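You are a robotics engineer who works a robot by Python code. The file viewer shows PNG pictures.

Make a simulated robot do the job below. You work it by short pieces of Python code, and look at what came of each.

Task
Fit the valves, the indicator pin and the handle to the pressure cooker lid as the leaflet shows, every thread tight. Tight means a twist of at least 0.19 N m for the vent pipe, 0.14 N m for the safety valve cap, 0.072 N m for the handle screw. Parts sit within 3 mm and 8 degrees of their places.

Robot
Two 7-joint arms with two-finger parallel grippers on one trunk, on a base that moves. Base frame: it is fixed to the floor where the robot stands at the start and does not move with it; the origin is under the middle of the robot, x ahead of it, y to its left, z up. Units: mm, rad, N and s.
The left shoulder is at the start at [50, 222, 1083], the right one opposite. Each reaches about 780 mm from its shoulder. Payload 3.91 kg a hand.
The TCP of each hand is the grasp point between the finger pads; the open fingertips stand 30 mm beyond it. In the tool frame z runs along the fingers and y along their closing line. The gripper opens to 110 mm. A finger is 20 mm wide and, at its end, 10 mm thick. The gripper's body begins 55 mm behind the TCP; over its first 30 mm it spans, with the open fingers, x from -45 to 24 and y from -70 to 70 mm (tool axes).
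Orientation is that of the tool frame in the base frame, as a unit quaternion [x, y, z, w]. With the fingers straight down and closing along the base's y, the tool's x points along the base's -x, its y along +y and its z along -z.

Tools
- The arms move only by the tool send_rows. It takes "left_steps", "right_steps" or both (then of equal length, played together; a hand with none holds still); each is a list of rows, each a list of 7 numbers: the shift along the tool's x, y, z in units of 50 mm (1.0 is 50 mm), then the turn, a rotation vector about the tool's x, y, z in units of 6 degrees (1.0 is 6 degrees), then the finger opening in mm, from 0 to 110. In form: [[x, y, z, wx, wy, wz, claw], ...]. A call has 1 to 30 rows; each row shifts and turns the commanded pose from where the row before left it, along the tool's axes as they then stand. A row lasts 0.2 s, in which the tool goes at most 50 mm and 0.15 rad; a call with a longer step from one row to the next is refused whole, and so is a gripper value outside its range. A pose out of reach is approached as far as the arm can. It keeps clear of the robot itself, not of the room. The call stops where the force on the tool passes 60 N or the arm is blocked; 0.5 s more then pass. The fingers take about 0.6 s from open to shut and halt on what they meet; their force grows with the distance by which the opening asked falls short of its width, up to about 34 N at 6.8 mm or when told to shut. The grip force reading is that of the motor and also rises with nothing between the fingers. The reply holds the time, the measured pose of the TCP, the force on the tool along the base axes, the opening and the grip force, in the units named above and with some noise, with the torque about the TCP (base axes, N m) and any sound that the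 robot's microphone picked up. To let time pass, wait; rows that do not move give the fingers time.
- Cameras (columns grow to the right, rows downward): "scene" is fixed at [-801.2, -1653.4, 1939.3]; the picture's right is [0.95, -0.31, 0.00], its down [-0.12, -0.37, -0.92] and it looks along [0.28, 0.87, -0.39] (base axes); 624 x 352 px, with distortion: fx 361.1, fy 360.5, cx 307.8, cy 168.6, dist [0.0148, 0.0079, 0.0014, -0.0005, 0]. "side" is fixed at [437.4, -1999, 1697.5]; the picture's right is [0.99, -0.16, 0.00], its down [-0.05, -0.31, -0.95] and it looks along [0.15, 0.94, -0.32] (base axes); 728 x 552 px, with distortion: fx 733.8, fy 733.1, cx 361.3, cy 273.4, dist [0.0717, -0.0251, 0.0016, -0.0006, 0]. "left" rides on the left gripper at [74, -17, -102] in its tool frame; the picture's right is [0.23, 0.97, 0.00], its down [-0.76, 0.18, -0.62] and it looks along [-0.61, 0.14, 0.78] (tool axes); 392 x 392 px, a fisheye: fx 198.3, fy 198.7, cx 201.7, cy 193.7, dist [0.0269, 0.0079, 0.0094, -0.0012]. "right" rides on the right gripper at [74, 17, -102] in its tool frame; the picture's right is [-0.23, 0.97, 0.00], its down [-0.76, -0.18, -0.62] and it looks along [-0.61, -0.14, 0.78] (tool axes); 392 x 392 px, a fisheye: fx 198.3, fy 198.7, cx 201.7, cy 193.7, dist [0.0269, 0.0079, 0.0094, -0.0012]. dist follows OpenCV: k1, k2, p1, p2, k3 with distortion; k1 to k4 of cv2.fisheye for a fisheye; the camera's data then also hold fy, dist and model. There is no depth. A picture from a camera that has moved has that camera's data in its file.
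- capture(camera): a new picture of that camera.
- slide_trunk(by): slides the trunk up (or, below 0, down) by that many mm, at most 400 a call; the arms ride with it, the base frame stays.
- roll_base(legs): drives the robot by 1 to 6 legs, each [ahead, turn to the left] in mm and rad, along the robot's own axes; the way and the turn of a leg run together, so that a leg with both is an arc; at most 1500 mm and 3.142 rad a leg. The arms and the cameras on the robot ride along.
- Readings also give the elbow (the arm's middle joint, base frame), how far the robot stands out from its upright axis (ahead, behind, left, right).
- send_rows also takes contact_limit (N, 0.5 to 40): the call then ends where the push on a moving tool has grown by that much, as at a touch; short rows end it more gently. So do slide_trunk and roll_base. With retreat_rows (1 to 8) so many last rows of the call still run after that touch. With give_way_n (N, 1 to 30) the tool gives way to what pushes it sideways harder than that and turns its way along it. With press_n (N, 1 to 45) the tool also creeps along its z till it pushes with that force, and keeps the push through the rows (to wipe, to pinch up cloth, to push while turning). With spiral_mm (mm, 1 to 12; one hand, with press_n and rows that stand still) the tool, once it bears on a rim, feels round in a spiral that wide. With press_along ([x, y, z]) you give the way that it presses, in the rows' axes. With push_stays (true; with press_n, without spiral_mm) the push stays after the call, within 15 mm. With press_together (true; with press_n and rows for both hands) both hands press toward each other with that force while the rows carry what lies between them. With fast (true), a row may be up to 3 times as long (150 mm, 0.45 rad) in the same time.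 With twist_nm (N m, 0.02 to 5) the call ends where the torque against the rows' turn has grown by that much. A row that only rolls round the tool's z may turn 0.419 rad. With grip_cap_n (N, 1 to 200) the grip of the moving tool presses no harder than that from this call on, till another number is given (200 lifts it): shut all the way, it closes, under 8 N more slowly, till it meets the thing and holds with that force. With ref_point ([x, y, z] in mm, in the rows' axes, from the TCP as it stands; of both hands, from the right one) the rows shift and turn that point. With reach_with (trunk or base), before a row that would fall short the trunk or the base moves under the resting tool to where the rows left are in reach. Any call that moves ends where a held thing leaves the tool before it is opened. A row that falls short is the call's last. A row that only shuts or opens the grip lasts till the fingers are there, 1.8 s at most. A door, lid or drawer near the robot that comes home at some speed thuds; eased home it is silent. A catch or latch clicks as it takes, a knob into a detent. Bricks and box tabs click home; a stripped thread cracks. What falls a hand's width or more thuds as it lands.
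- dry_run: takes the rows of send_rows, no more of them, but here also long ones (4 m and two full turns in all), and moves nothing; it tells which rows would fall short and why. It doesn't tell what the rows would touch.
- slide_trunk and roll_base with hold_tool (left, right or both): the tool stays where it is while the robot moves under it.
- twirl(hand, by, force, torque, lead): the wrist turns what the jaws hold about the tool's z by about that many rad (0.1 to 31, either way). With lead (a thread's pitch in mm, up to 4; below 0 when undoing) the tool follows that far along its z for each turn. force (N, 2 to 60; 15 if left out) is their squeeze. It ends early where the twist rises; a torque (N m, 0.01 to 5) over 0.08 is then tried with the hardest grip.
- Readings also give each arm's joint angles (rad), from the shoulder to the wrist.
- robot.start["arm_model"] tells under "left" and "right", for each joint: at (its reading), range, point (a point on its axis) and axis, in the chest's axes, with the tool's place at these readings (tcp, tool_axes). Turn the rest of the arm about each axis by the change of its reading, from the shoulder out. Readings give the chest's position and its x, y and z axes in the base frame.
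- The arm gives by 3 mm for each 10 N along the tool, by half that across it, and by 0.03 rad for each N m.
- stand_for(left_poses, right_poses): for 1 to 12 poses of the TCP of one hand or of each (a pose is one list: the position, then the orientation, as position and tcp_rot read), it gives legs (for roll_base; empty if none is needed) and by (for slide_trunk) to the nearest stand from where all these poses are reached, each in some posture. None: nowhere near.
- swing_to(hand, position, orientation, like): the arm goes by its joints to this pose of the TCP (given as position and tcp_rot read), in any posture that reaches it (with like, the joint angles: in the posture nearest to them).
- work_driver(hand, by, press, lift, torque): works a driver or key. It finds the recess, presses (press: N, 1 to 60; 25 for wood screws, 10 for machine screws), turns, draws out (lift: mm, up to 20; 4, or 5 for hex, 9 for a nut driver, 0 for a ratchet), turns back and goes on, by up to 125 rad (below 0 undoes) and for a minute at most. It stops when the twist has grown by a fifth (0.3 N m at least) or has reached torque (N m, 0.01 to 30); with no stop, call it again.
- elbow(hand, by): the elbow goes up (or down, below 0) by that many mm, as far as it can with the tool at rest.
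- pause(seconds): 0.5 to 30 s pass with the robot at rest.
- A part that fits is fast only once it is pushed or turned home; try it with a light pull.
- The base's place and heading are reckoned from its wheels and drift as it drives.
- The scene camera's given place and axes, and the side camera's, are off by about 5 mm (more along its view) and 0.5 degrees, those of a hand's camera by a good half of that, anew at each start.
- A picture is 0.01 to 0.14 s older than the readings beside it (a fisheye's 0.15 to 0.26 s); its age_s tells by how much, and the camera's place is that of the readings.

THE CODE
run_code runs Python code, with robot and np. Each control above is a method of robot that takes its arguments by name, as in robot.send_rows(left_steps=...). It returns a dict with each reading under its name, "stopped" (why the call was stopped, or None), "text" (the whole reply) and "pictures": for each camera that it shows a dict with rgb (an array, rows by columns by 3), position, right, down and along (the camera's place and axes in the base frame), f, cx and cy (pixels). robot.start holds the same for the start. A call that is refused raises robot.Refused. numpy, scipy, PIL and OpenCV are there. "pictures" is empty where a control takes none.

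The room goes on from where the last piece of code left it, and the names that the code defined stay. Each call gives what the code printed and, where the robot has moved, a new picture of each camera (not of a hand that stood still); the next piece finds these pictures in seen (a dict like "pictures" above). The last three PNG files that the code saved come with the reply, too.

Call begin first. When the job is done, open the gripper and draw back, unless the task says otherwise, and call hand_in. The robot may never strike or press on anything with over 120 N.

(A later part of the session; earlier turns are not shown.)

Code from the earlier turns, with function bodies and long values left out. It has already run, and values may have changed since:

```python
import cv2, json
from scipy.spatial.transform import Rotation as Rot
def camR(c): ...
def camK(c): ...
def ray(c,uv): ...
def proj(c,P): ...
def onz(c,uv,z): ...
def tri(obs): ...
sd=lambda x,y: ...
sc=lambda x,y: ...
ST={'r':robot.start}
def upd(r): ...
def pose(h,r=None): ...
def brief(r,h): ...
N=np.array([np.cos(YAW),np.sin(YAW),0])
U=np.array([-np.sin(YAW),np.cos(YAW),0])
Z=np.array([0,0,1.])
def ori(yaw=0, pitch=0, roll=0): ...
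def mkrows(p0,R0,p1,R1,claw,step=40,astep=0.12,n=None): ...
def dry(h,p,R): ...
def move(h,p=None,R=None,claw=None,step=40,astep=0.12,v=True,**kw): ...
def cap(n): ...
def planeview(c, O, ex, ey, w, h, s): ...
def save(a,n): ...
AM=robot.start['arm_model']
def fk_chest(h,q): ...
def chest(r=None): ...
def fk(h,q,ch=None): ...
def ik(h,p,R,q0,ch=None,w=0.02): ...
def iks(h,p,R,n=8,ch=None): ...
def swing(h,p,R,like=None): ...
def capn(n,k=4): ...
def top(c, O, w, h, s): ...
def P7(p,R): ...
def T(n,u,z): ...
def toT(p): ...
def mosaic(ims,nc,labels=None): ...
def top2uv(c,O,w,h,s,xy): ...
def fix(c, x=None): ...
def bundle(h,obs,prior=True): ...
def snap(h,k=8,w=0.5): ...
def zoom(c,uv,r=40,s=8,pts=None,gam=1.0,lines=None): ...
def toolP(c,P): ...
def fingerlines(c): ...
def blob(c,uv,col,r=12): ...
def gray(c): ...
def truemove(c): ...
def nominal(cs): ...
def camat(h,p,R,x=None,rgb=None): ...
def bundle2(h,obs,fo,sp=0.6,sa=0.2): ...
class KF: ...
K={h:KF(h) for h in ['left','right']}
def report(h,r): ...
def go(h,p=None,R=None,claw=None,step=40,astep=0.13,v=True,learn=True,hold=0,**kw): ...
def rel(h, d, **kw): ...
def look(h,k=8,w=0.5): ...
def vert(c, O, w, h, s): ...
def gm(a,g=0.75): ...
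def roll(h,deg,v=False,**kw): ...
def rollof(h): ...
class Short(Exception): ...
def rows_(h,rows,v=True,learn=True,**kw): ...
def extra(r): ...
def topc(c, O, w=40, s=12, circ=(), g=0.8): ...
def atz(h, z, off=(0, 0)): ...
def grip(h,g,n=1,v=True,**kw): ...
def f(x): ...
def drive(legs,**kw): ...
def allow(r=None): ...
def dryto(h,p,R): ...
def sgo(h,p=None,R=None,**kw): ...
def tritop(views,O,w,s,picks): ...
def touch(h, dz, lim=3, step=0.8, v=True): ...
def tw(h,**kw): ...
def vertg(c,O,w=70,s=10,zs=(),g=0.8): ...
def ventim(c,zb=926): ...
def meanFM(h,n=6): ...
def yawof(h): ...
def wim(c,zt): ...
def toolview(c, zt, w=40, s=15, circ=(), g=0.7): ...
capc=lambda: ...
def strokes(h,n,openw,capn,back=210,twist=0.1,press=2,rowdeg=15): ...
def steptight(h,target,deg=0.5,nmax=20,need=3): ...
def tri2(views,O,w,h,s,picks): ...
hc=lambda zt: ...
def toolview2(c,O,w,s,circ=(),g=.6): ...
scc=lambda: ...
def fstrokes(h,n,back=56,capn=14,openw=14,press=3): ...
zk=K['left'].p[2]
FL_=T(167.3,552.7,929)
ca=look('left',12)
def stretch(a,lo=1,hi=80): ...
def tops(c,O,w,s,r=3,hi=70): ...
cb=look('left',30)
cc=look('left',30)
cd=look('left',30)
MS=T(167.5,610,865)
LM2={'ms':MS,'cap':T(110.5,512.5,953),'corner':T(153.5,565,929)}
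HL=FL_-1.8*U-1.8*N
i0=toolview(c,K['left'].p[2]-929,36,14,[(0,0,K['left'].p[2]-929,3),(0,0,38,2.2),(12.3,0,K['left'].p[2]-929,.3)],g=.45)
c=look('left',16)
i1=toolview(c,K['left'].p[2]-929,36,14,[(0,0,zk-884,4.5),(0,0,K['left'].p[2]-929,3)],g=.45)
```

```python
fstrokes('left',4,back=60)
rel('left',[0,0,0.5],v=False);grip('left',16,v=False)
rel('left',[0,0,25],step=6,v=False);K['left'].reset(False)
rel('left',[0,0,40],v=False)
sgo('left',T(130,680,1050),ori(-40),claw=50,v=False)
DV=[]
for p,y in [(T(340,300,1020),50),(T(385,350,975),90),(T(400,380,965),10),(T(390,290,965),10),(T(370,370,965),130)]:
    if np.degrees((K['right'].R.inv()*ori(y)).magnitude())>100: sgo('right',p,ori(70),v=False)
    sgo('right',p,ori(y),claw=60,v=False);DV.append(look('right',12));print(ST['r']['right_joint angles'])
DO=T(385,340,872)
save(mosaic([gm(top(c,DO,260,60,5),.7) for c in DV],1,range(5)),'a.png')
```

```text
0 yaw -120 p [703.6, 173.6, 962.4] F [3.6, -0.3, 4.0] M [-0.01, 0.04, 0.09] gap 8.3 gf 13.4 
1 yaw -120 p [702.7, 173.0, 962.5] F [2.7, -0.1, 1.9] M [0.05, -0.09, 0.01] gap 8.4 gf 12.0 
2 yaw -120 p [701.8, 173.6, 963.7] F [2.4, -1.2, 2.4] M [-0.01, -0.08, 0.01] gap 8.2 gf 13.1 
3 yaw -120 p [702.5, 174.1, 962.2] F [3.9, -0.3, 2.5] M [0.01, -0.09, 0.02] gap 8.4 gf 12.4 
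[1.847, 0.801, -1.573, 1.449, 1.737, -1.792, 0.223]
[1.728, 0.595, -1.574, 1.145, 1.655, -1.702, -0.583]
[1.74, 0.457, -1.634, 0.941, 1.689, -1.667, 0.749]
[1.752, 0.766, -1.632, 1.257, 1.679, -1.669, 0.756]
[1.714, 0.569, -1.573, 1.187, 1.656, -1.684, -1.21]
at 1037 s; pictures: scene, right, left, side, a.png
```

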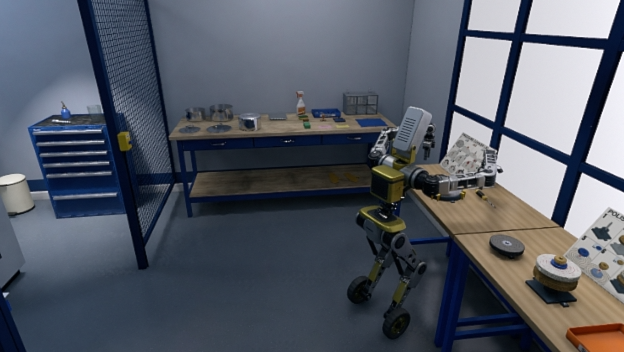

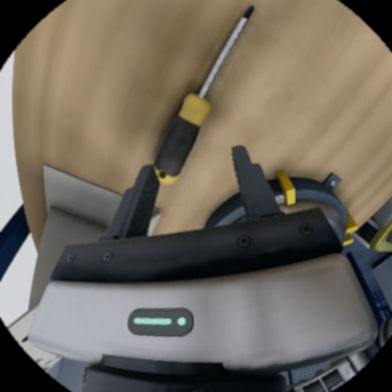

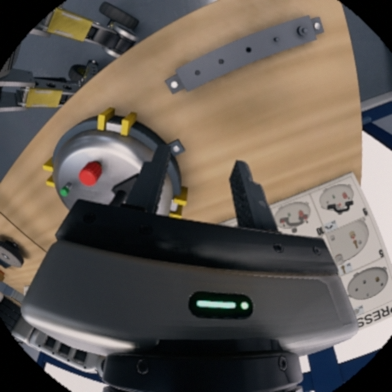

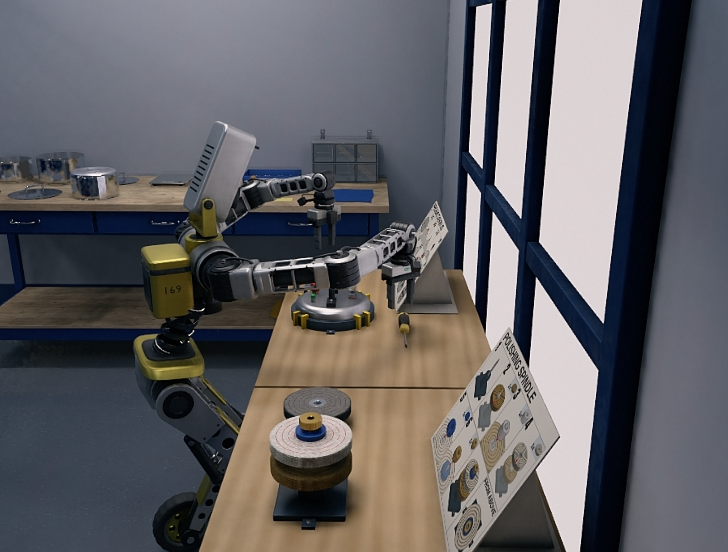

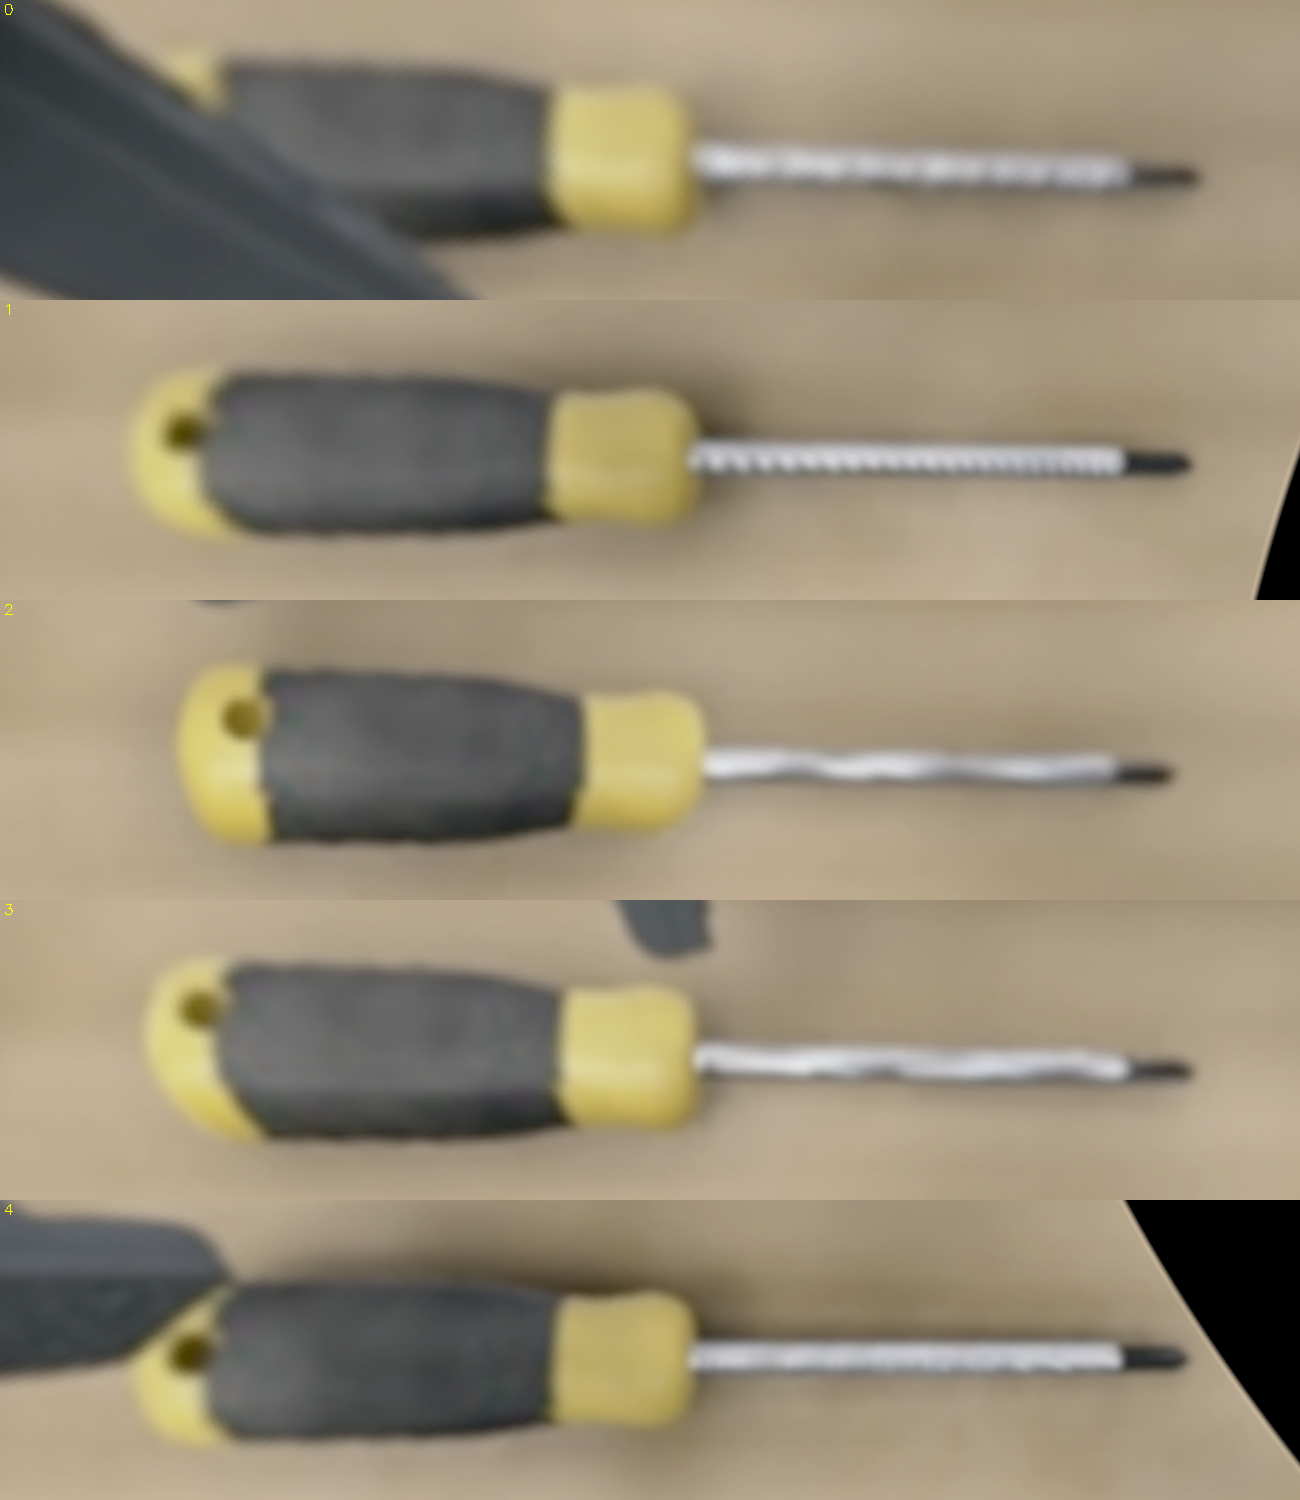

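```python
DT=tri2(DV,DO,260,60,5,{0:(1199,178),1:(1192,164),2:(1173,175),3:(1193,172),4:(1188,157)})
DR=tri2(DV,DO,260,60,5,{0:(695,160),1:(692,155),2:(705,163),3:(696,157),4:(692,158)})
DB=tri2(DV,DO,260,60,5,{0:(1129,174),1:(1125,162),2:(1116,172),3:(1129,169),4:(1122,157)})
DA=(DR-DT)/np.linalg.norm(DR-DT);print(DA@N,DA@U,DA[2],np.linalg.norm(DR-DT))
print(toT(onz(DV[2],top2uv(DV[2],DO,260,60,5,(178,150)),876)),toT(onz(DV[2],top2uv(DV[2],DO,260,60,5,(400,157)),876)))
def frame(z,x):
    z=np.array(z,float);z/=np.linalg.norm(z);x=np.array(x,float);x-=z*(x@z);x/=np.linalg.norm(x);return Rot.from_matrix(np.c_[x,np.cross(z,x),z])
ql=np.array(ST['r']['left_joint angles']);qr=np.array(ST['r']['right_joint angles']);print(ql)
for (n,u,z) in [(200,270,1020),(150,300,1050),(120,300,1060)]:
    print((n,u,z),'right',ik('right',T(n,u,z),ori(90),qr))
    for xx in [Z,-Z]:
        print('   left',xx[2],ik('left',T(n,u+70,z-15),frame(-U,xx),ql))
```

```text
[ 857.56 -181.89  864.39] [382.69 229.33 864.39] [[0.0, 0.1], [0.1, -0.5], [0.2, 0.4], [0.6, -0.5], [0.4, -0.2]]
[875.75 -82.38 873.92] [382.77 330.48 873.92] [[-0.2, 0.4], [0.7, -0.6], [1.1, 0.8], [0.1, -0.0], [1.0, -0.3]]
[ 860.02 -167.81  867.16] [382.58 243.62 867.16] [[-0.3, 0.2], [0.3, -0.6], [0.5, 0.5], [0.8, -0.3], [0.8, -0.2]]
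0.0007780295970532301 0.9955885213927002 0.093823721632875 101.60192068446227
[383.64 433.4  876.  ] [382.27 389.91 876.  ]
[ 1.9   0.64 -1.53  1.55  1.84 -1.81 -0.18]
(200, 270, 1020) right (array([ 2.1 ,  1.05, -1.72,  2.08,  1.95, -1.71, -0.1 ]), np.float64(0.008181972109723617), np.float64(0.0023314956202327465), np.float64(0.2994178643363874), array([ 588.82, -377.35, 1163.49]))
   left 1.0 (array([ 0.93,  0.04, -0.9 ,  1.38,  2.12, -1.09,  1.99]), np.float64(0.004026874331238291), np.float64(0.0020071659754954366), np.float64(0.4364608785127486), array([514.07, 313.39, 914.64]))
   left -1.0 (array([ 0.91,  0.02, -0.86,  1.38,  2.08, -1.11, -1.13]), np.float64(0.005169528328498554), np.float64(0.0025728280089991817), np.float64(0.41834677611652427), array([511.85, 307.71, 909.75]))
(150, 300, 1050) right (array([ 2.18,  0.93, -1.67,  2.14,  2.09, -1.7 ,  0.09]), np.float64(0.00916434598054055), np.float64(0.001998311389449995), np.float64(0.30699200383280334), array([ 598.4 , -352.32, 1193.08]))
   left 1.0 (array([ 0.89,  0.19, -0.85,  1.67,  2.1 , -1.05,  2.16]), np.float64(0.002269263684015243), np.float64(0.0014631857016647418), np.float64(0.5909003460038078), array([493.77, 356.21, 907.05]))
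   left -1.0 (array([ 0.84,  0.15, -0.78,  1.67,  2.03, -1.11, -0.94]), np.float64(0.0024914205617015063), np.float64(0.001860621215247739), np.float64(0.5467085808280677), array([490.08, 342.7 , 895.76]))
(120, 300, 1060) right (array([ 2.21,  0.91, -1.62,  2.2 ,  2.16, -1.7 ,  0.19]), np.float64(0.010939256676128441), np.float64(0.0017935655906245003), np.float64(0.30389369143415856), array([ 596.57, -349.43, 1200.99]))
   left 1.0 (array([ 0.87,  0.26, -0.86,  1.82,  2.1 , -0.99,  2.24]), np.float64(0.0027725181272212594), np.float64(0.0014361133408195808), np.float64(0.6587733167360332), array([484.1 , 374.11, 906.31]))
   left -1.0 (array([ 0.8 ,  0.19, -0.77,  1.82,  2.  , -1.08, -0.85]), np.float64(0.0015425655259165216), np.float64(0.0014919682330393053), np.float64(0.5927415215724444), array([478.86, 354.04, 888.89]))
at 1037 s; pictures: none, as the robot has not moved
```

```python
cs=robot.capture(camera='side')['pictures']['side'];cc=robot.capture(camera='scene')['pictures']['scene']
save(cv2.resize(cs['rgb'],None,fx=1.6,fy=1.6,interpolation=cv2.INTER_CUBIC),'side.png')
c=look('right');save(cv2.resize(gm(c['rgb']),None,fx=2.4,fy=2.4,interpolation=cv2.INTER_CUBIC),'r.png')
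c=look('left');save(cv2.resize(gm(c['rgb']),None,fx=2.4,fy=2.4,interpolation=cv2.INTER_CUBIC),'l.png')
print(ST['r']['text'])
print(np.array(AM['left']['range']),np.array(AM['right']['range']))
```

```text
time: 1038.3
left_position: [690.4, 306.6, 1049.1]
left_tcp_rot: [0.426, 0.905, -0.001, 0.002]
left_force: [-0.5, -0.6, 0.2]
left_mean force: [0.24, -0.03, 0.17]
left_moment: [0.0, 0.02, 0.02]
left_finger_gap: 50.4
left_gripper_force: 0.1
left_joint angles: [1.904, 0.635, -1.529, 1.546, 1.841, -1.81, -0.185]
left_elbow: [463.5, 471.5, 1169.5]
right_position: [870.0, -41.4, 965.6]
right_tcp_rot: [0.863, -0.504, -0.002, -0.001]
right_force: [0.0, -0.4, -0.2]
right_mean force: [0.13, 0.04, 0.19]
right_moment: [0.0, 0.0, -0.01]
right_finger_gap: 59.6
right_gripper_force: 0.0
right_joint angles: [1.714, 0.569, -1.573, 1.187, 1.656, -1.684, -1.208]
right_elbow: [672.6, -249.1, 1122.0]
trunk travel left (down, up): [-327.0, 156.0]
robot x, y, heading: [277.8, 26.5, 0.257]
stands out: [613.0, 293.0, 446.0, 427.0]
chest position: [282.2, 29.1, 1083.4]
chest axes: [[0.9679, 0.2513, 0.0], [-0.2513, 0.9679, 0.0], [0.0, 0.0, 1.0]]
[[-1.15  2.97]
 [-0.4   2.57]
 [-2.57  2.57]
 [ 0.03  2.51]
 [-2.86  2.86]
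 [-2.01  2.01]
 [-3.    3.  ]] [[-1.15  2.97]
 [-0.4   2.57]
 [-2.57  2.57]
 [ 0.03  2.51]
 [-2.86  2.86]
 [-2.01  2.01]
 [-3.    3.  ]]
at 1038 s; pictures: scene, side, side.png, r.png, l.png
```

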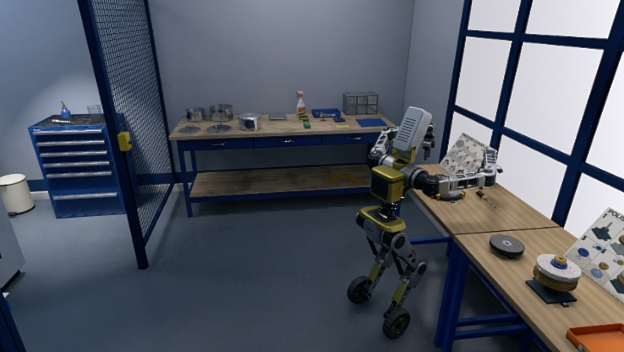

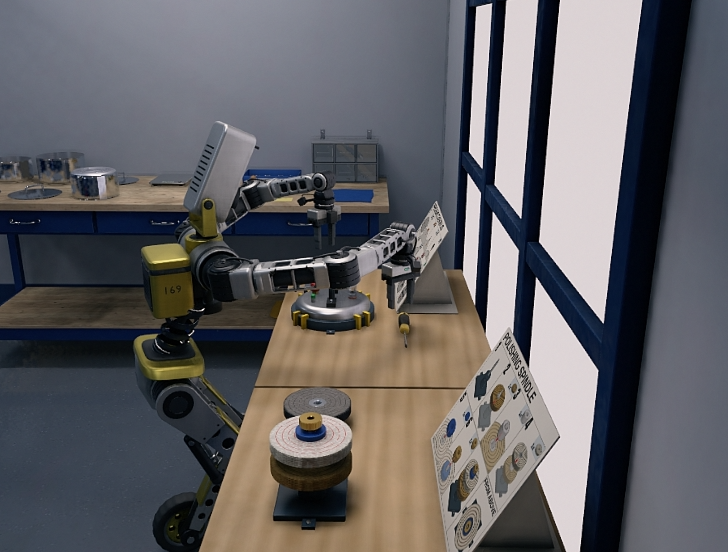

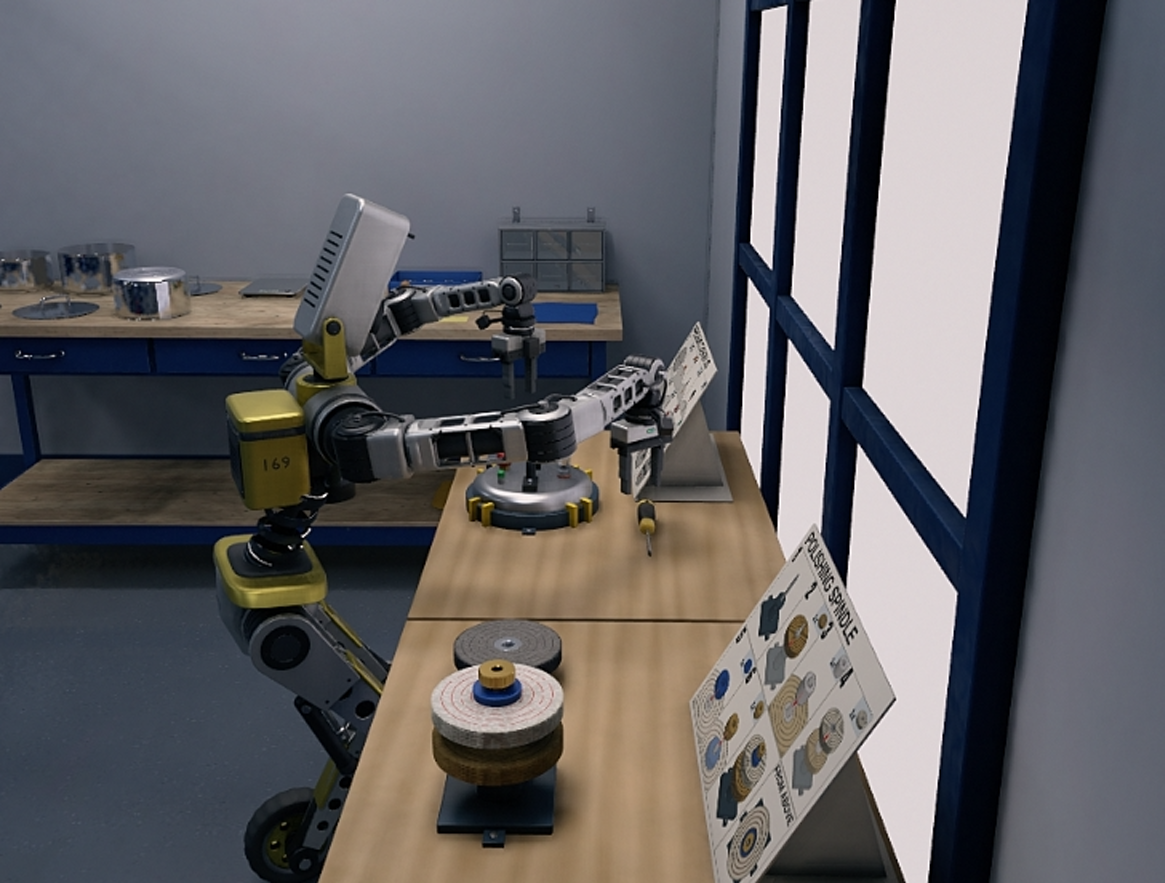

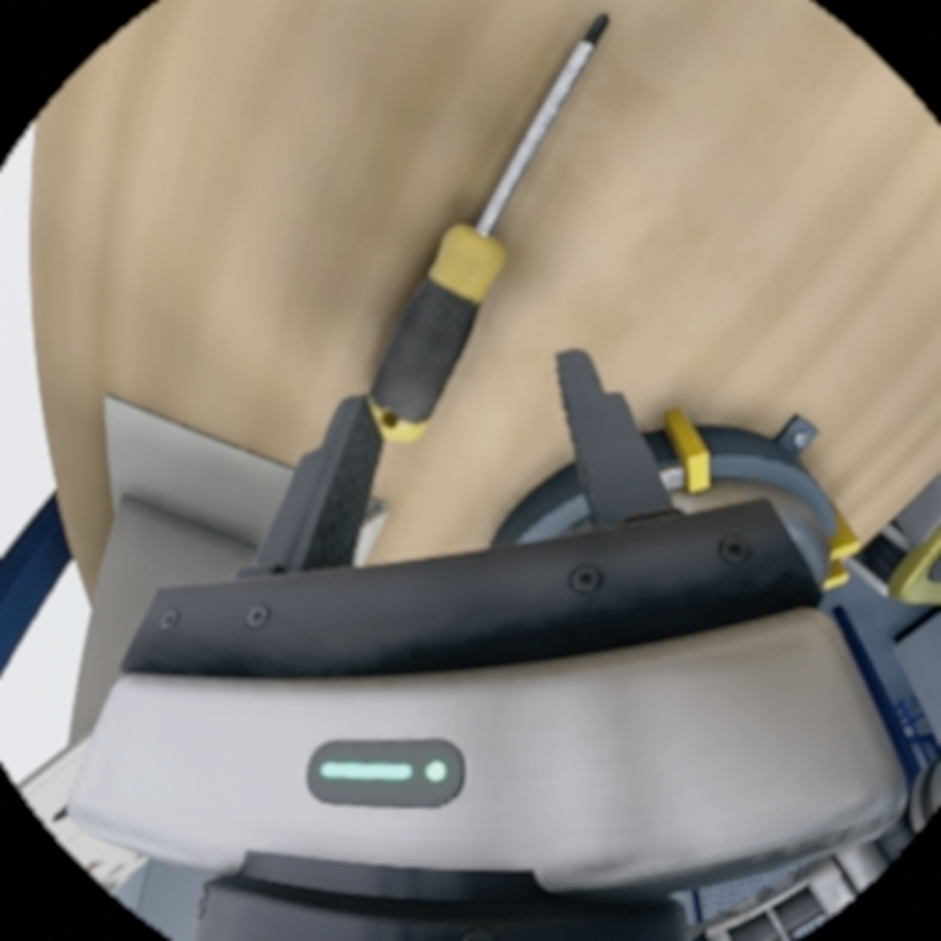

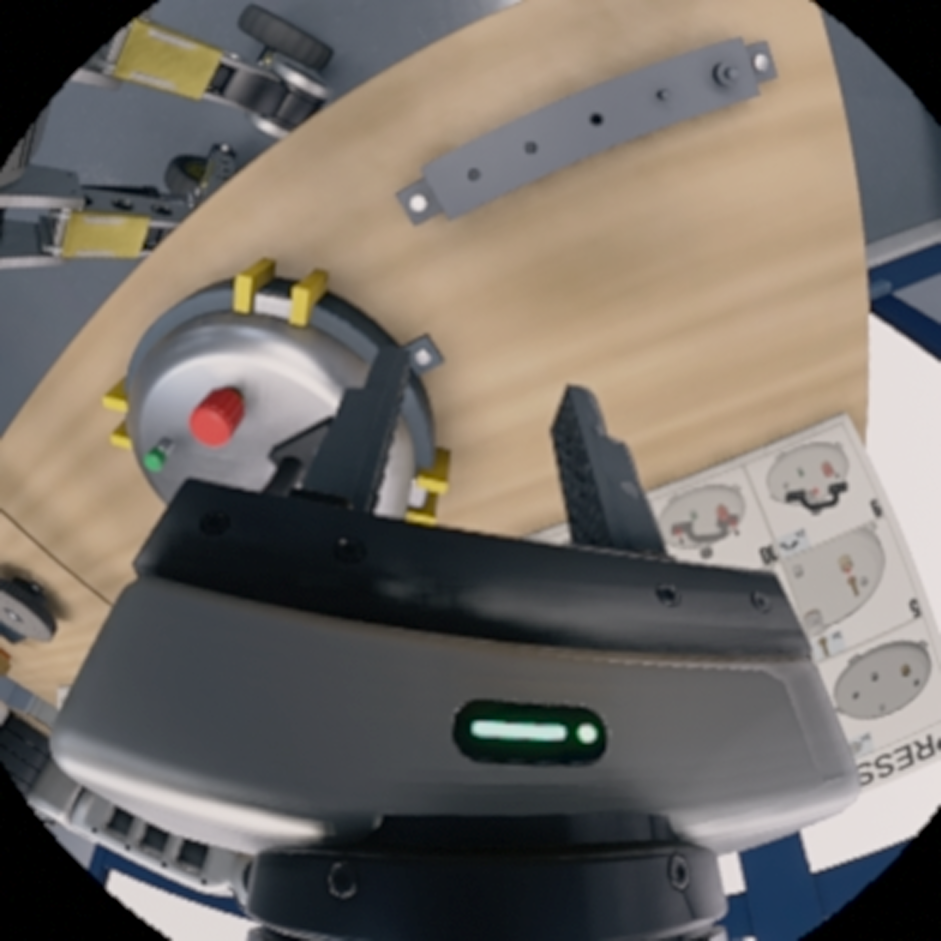

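```python
print(DT,DR,DA)
Rp=frame(-Z+DA*(DA@Z),-DA)
print(Rp.as_matrix().round(3))
Pc=DR+DA*14
sgo('right',T(382.7,342,950),Rp,claw=55)
c=look('right');cP0=c
im=topc(c,T(382.7,330,878),w=240,s=4,circ=[(DT,3),(DR,3),(Pc,13)])
save(im,'a.png')
print(ST['r']['right_joint angles'])
np.set_printoptions(precision=2,suppress=True)
for yw in [0,25]:
  Lh=Rot.from_euler('z',yw,degrees=True).apply(U)
  for ang in [35,45]:
    a=np.radians(ang);d=-Lh*np.cos(a)-Z*np.sin(a);zr=Lh*np.sin(a)-Z*np.cos(a)
    for P in [T(170,270,1020),T(200,290,1040)]:
        Rr=frame(zr,d);pr=P-zr*16;pl=P-d*52
        print('yw',yw,'ang',ang,toT(P))
        q=ik('right',pr,Rr,np.array(ST['r']['right_joint angles']));print('  R',q[0],round(q[1],1),round(q[3],2),q[4])
        for nm,x in [('away',zr),('toward',-zr),('robot',np.cross(d,zr)),('far',-np.cross(d,zr))]:
            q=ik('left',pl,frame(d,x),np.array(ST['r']['left_joint angles']));print('  L',nm,round(x@N,1),q[0],round(q[1],1),round(q[3],2),q[4])
```

```text
[ 857.56 -181.89  864.39] [875.75 -82.38 873.92] [0.18 0.98 0.09]
[[-0.18 -0.98  0.02]
 [-0.98  0.18  0.09]
 [-0.09  0.   -1.  ]]
r t 1039.8 cmd [877.76 -71.53 950.16] read [877.8 -72.9 950.6] F [-0.2, -0.3, -0.2] M [0.0, 0.04, -0.03] gap 54.8 gf 0.0 
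[1.674, 0.691, -1.557, 1.246, 1.674, -1.593, -0.578]
yw 0 ang 35 [ 170.  270. 1020.]
  R [ 1.3   1.5  -0.86  2.31  2.04 -1.32 -0.28] 0.0 0.2 [ 496.28 -453.02 1088.81]
  L away 0.0 [ 1.44  0.06 -1.17  1.51  1.94 -1.15 -0.62] 0.0 0.46 [ 562.06  327.3  1054.11]
  L toward -0.0 [ 1.55  0.09 -1.3   1.51  2.09 -1.04  2.47] 0.0 0.5 [ 560.97  337.56 1083.26]
  L robot 1.0 [ 1.4   0.04 -1.12  1.51  1.9  -1.19 -2.17] 0.0 0.44 [ 561.98  322.82 1044.65]
  L far -1.0 [ 1.44  0.06 -1.17  1.51  1.94 -1.15  0.95] 0.0 0.46 [ 562.07  327.38 1054.32]
yw 0 ang 35 [ 200.  290. 1040.]
  R [ 1.56  1.37 -1.09  2.17  2.01 -1.37 -0.26] 0.0 0.34 [ 534.07 -434.72 1094.24]
  L away 0.0 [ 1.49  0.03 -1.13  1.35  2.01 -1.24 -0.72] 0.0 0.43 [ 565.06  319.93 1069.01]
  L toward -0.0 [ 1.55  0.06 -1.22  1.35  2.11 -1.17  2.38] 0.0 0.46 [ 563.8   327.12 1086.64]
  L robot 1.0 [ 1.45  0.01 -1.08  1.35  1.95 -1.27 -2.27] 0.0 0.41 [ 565.43  315.   1059.41]
  L far -1.0 [ 1.49  0.03 -1.13  1.35  2.01 -1.24  0.85] 0.0 0.43 [ 565.06  319.97 1069.14]
yw 0 ang 45 [ 170.  270. 1020.]
  R [ 1.37  1.66 -1.04  2.34  2.16 -1.08 -0.47] 0.0 0.17 [ 454.2  -466.   1097.12]
  L away 0.0 [ 1.6   0.   -1.25  1.45  1.97 -1.22 -0.56] 0.0 0.4 [ 567.02  311.1  1099.76]
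  L toward -0.0 [ 1.7   0.03 -1.37  1.45  2.11 -1.12  2.52] 0.0 0.43 [ 562.9   317.74 1127.86]
  L robot 1.0 [ 1.57 -0.01 -1.21  1.45  1.93 -1.25 -2.12] 0.0 0.39 [ 567.81  308.41 1091.9 ]
  L far -1.0 [ 1.6   0.   -1.25  1.45  1.97 -1.22  1.01] 0.0 0.4 [ 567.    311.15 1100.01]
yw 0 ang 45 [ 200.  290. 1040.]
  R [ 0.88  1.42 -0.44  2.21  2.04 -1.24 -0.35] 0.0 0.31 [ 509.62 -446.71 1066.55]
  L away 0.0 [ 1.64 -0.02 -1.22  1.28  2.02 -1.31 -0.68] 0.0 0.38 [ 567.52  303.56 1112.08]
  L toward -0.0 [ 1.7  -0.   -1.31  1.28  2.12 -1.25  2.43] 0.0 0.4 [ 564.69  308.25 1128.76]
  L robot 1.0 [ 1.61 -0.04 -1.18  1.28  1.98 -1.34 -2.23] 0.0 0.37 [ 568.63  300.55 1103.98]
  L far -1.0 [ 1.64 -0.02 -1.22  1.28  2.03 -1.3   0.89] 0.0 0.38 [ 567.51  303.58 1112.21]
yw 25 ang 35 [ 170.  270. 1020.]
  R [ 1.47  1.39 -1.08  2.13  2.2  -1.47 -0.75] 0.0 0.39 [ 528.13 -438.16 1087.97]
  L away -0.2 [ 1.55  0.18 -1.31  1.88  1.49 -0.87  0.17] 0.0 0.58 [ 552.67  362.11 1085.38]
  L toward 0.2 [ 2.23  0.14 -1.95  1.88  2.46 -0.22  2.8 ] 0.0 0.2 [ 501.05  336.96 1261.  ]
  L robot 0.9 [ 1.56  0.18 -1.31  1.88  1.49 -0.87 -1.4 ] 0.0 0.58 [ 552.57  362.38 1086.43]
  L far -0.9 [ 1.54  0.18 -1.29  1.88  1.48 -0.89  1.74] 0.0 0.58 [ 553.01  361.18 1081.81]
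yw 25 ang 35 [ 200.  290. 1040.]
  R [ 1.62  1.26 -1.19  1.98  2.2  -1.51 -0.75] 0.0 0.49 [ 559.87 -418.01 1098.01]
  L away -0.2 [ 1.56  0.18 -1.25  1.75  1.61 -0.93  0.01] 0.0 0.58 [ 552.6   362.28 1087.41]
  L toward 0.2 [ 2.1   0.2  -1.82  1.75  2.33 -0.42  2.82] 0.0 0.19 [ 514.39  357.96 1229.28]
  L robot 0.9 [ 1.55  0.18 -1.24  1.75  1.6  -0.93 -1.56] 0.0 0.58 [ 552.67  362.11 1086.85]
  L far -0.9 [ 1.56  0.18 -1.25  1.75  1.61 -0.93  1.58] 0.0 0.58 [ 552.52  362.47 1088.08]
yw 25 ang 45 [ 170.  270. 1020.]
  R [ 0.83  1.4  -0.47  2.11  2.27 -1.42 -0.84] 0.0 0.4 [ 513.22 -444.43 1059.26]
  L away -0.3 [ 1.69  0.1  -1.34  1.77  1.63 -1.01  0.15] 0.0 0.5 [ 557.89  337.84 1126.75]
  L toward 0.3 [ 2.26  0.07 -1.89  1.77  2.39 -0.47  2.93] 0.0 0.07 [ 500.64  316.02 1269.91]
  L robot 0.9 [ 1.69  0.1  -1.34  1.77  1.63 -1.01 -1.42] 0.0 0.5 [ 557.99  337.75 1126.27]
  L far -0.9 [ 1.7   0.1  -1.34  1.77  1.64 -1.    1.72] 0.0 0.5 [ 557.62  338.08 1128.14]
yw 25 ang 45 [ 200.  290. 1040.]
  R [ 1.25  1.3  -0.84  1.97  2.25 -1.46 -0.82] 0.0 0.54 [ 548.41 -425.53 1067.83]
  L away -0.3 [ 1.7   0.1  -1.29  1.63  1.72 -1.07  0.01] 0.0 0.5 [ 557.46  338.36 1128.65]
  L toward 0.3 [ 2.12  0.12 -1.76  1.63  2.28 -0.67  2.91] 0.0 0.09 [ 518.24  333.82 1237.92]
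  L robot 0.9 [ 1.69  0.1  -1.29  1.63  1.71 -1.07 -1.56] 0.0 0.5 [ 557.76  338.03 1127.3 ]
  L far -0.9 [ 1.7   0.1  -1.3   1.63  1.72 -1.06  1.57] 0.0 0.5 [ 557.12  338.7  1130.19]
at 1040 s; pictures: scene, right, side, a.png
```

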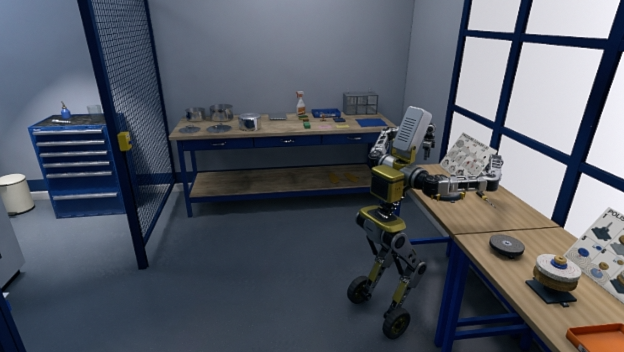

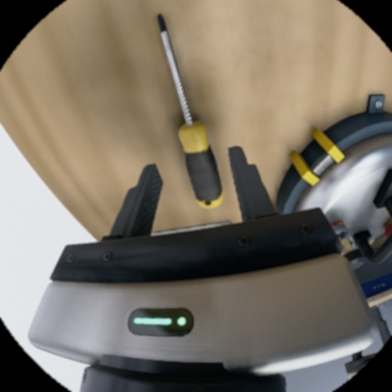

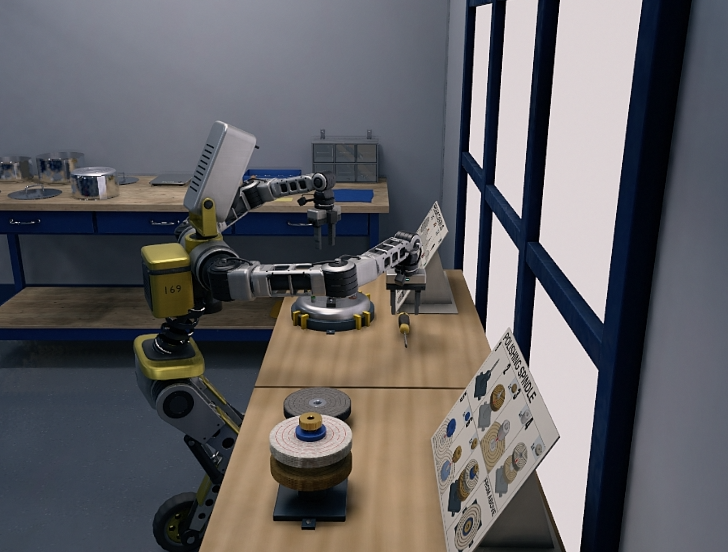

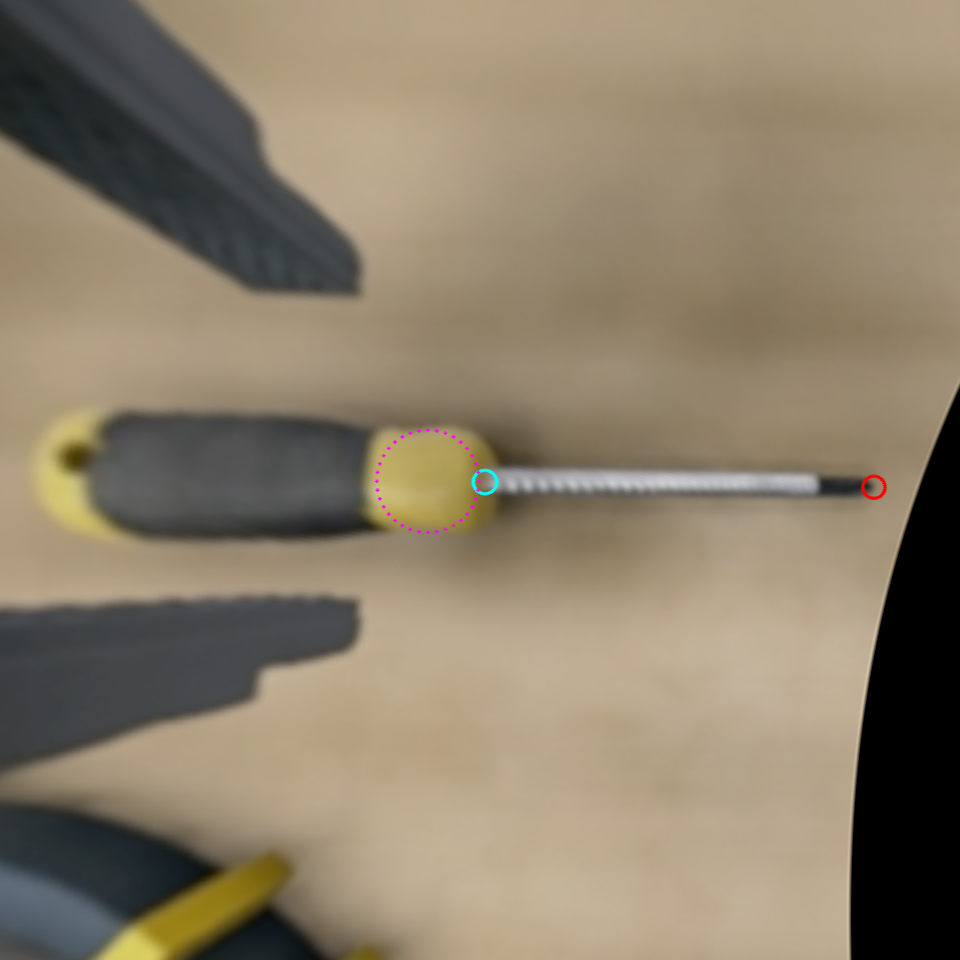

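```python
sgo('right',T(382.7,344,915),Rp,claw=50)
r=go('right',T(382.7,344,894),Rp,step=4,contact_limit=5)
c=look('right');save(toolview(c,18,w=120,s=7),'a.png')
r=grip('right',0,grip_cap_n=200,n=1)
r=grip('right',0,n=3)
PICK=(K['right'].p.copy(),K['right'].R)
c=look('right');cP1=c;save(toolview2(c,[20,0,18],240,4),'b.png')
```

```text
r t 1041.1 cmd [878.51 -68.91 914.96] read [879.8 -68.4 914.8] F [-0.3, 0.0, -0.2] M [0.0, -0.03, 0.02] gap 50.0 gf 0.0 
r t 1042.7 cmd [877.93 -69.03 894.04] read [877.3 -68.9 894.2] F [0.7, 0.2, -0.3] M [0.02, 0.01, -0.01] gap 50.0 gf 0.2 
r t 1044.2 cmd [877.93 -69.03 894.04] read [877.3 -68.8 894. ] F [0.18, -0.25, 0.07] M [0.0, -0.02, -0.01] gap 26.5 gf 34.3 
r t 1044.9 cmd [877.93 -69.03 894.04] read [877.3 -68.8 894. ] F [0.0, 0.2, -0.34] M [0.0, 0.0, -0.01] gap 26.5 gf 33.7
at 1045 s; pictures: scene, right, side, a.png, b.png
```

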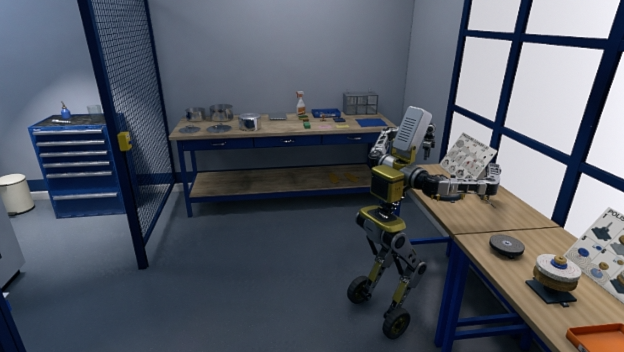

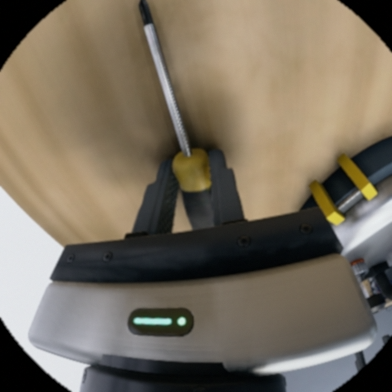

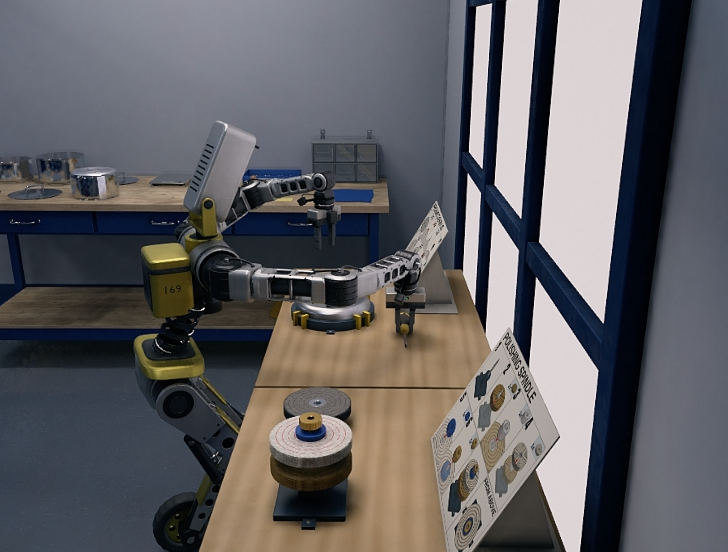

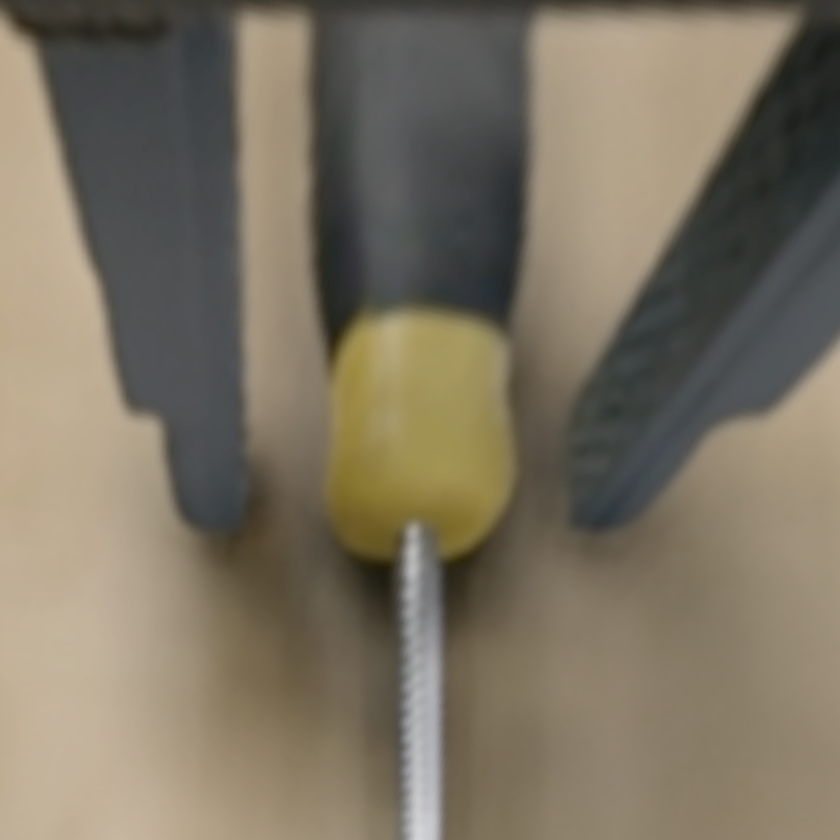

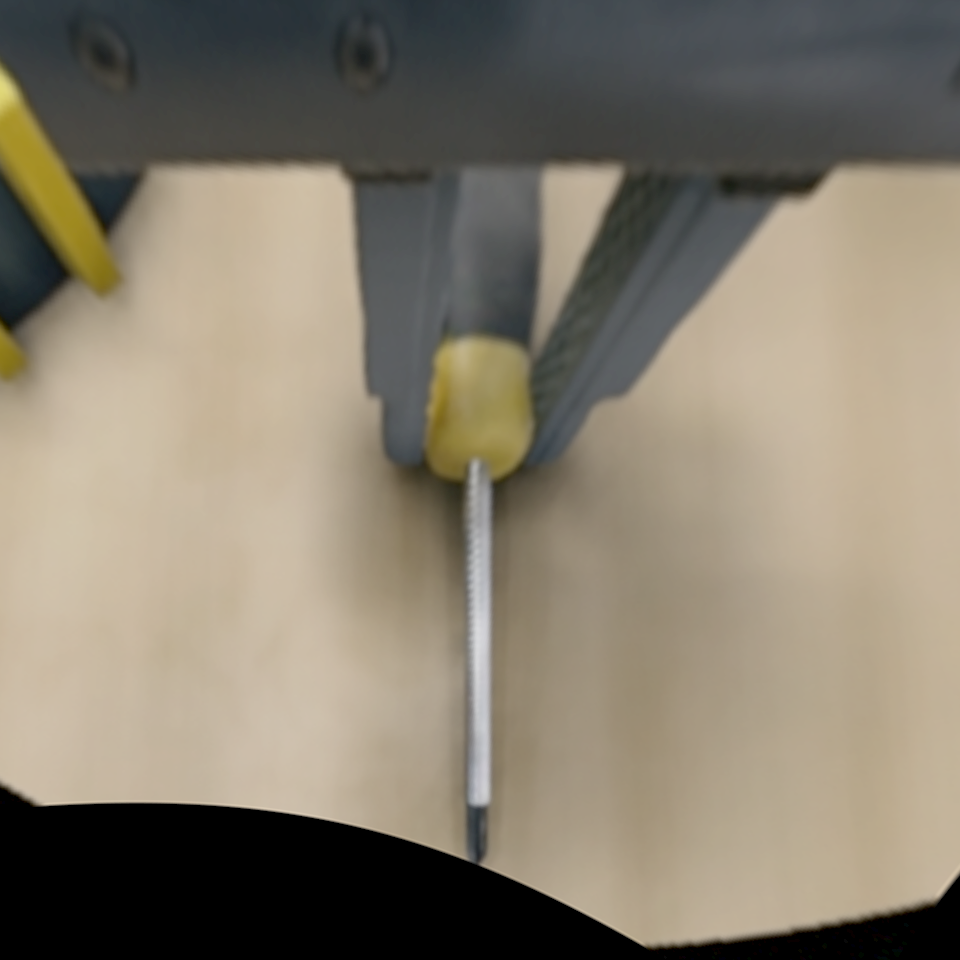

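```python
rel('right',[0,0,25],step=6,hold=3)
c=look('right');cP2=c;save(mosaic([toolview2(cP1,[20,0,18],240,3),toolview2(c,[20,0,18],240,3)],2),'b.png')
report('right',ST['r'])
```

```text
r t 1047.1 cmd [877.93 -69.03 919.04] read [877.3 -69.5 919.1] F [0.17, 0.1, -0.86] M [-0.01, 0.0, 0.01] gap 26.5 gf 34.1 
r t 1047.6 cmd [877.93 -69.03 919.04] read [877.2 -69.5 918.8] F [-0.6, 0.36, -0.92] M [-0.01, 0.02, -0.04] gap 26.5 gf 34.2
at 1048 s; pictures: scene, right, side, b.png
```

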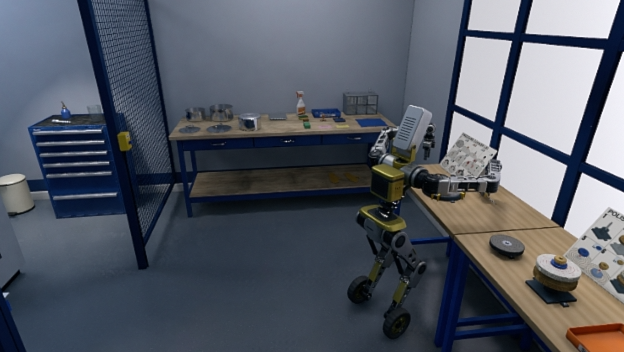

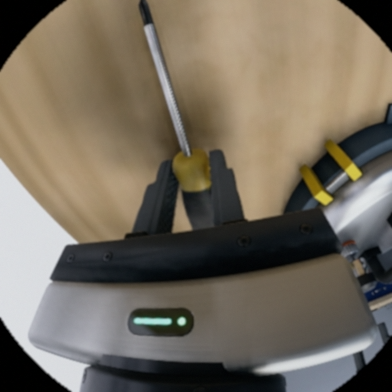

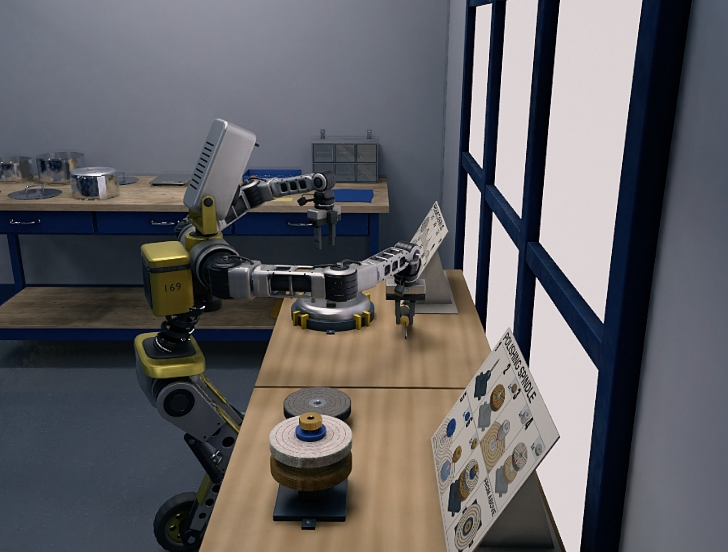

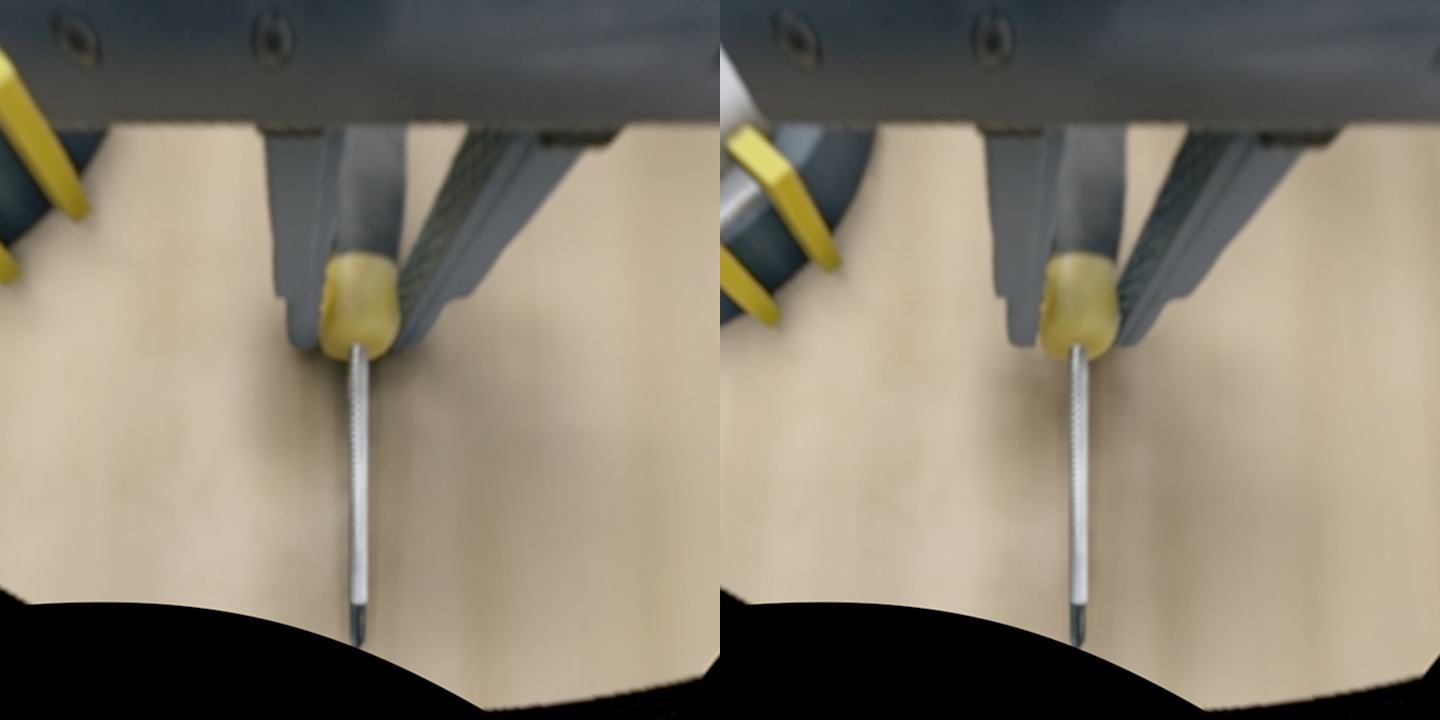

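```python
Lh=Rot.from_euler('z',25,degrees=True).apply(U);a=np.radians(40)
dH=-Lh*np.cos(a)-Z*np.sin(a);zrH=Lh*np.sin(a)-Z*np.cos(a);PH=T(210,290,1030)
RrH=frame(zrH,dH);prH=PH-zrH*18
sgo('right',T(370,330,1040),Rp,step=25)
sgo('right',prH,RrH,step=25,astep=0.08)
print(ST['r']['right_joint angles'],ST['r']['right_elbow'])
c=look('right');cP3=c;save(mosaic([toolview2(cP1,[20,0,18],240,3),toolview2(c,[20,0,18],240,3)],2),'b.png')
RlH=frame(dH,zrH)
print(dryto('left',PH-dH*160,RlH), toT(PH-dH*160))
```

```text
r t 1049.1 cmd [ 863.04  -80.55 1039.82] read [ 862.9  -80.5 1039.3] F [0.4, -0.4, 0.2] M [0.01, 0.02, -0.01] gap 26.5 gf 34.2 
r t 1051.5 cmd [ 700.69 -102.22 1043.68] read [ 699.3 -102.1 1043.9] F [0.4, 0.2, -1.5] M [-0.02, -0.03, -0.01] gap 26.5 gf 34.2 
[1.56, 1.3, -1.189, 1.944, 2.236, -1.456, -0.84] [551.1, -424.8, 1090.3]
True [ 158.2   401.08 1132.85]
at 1052 s; pictures: scene, right, side, b.png
```

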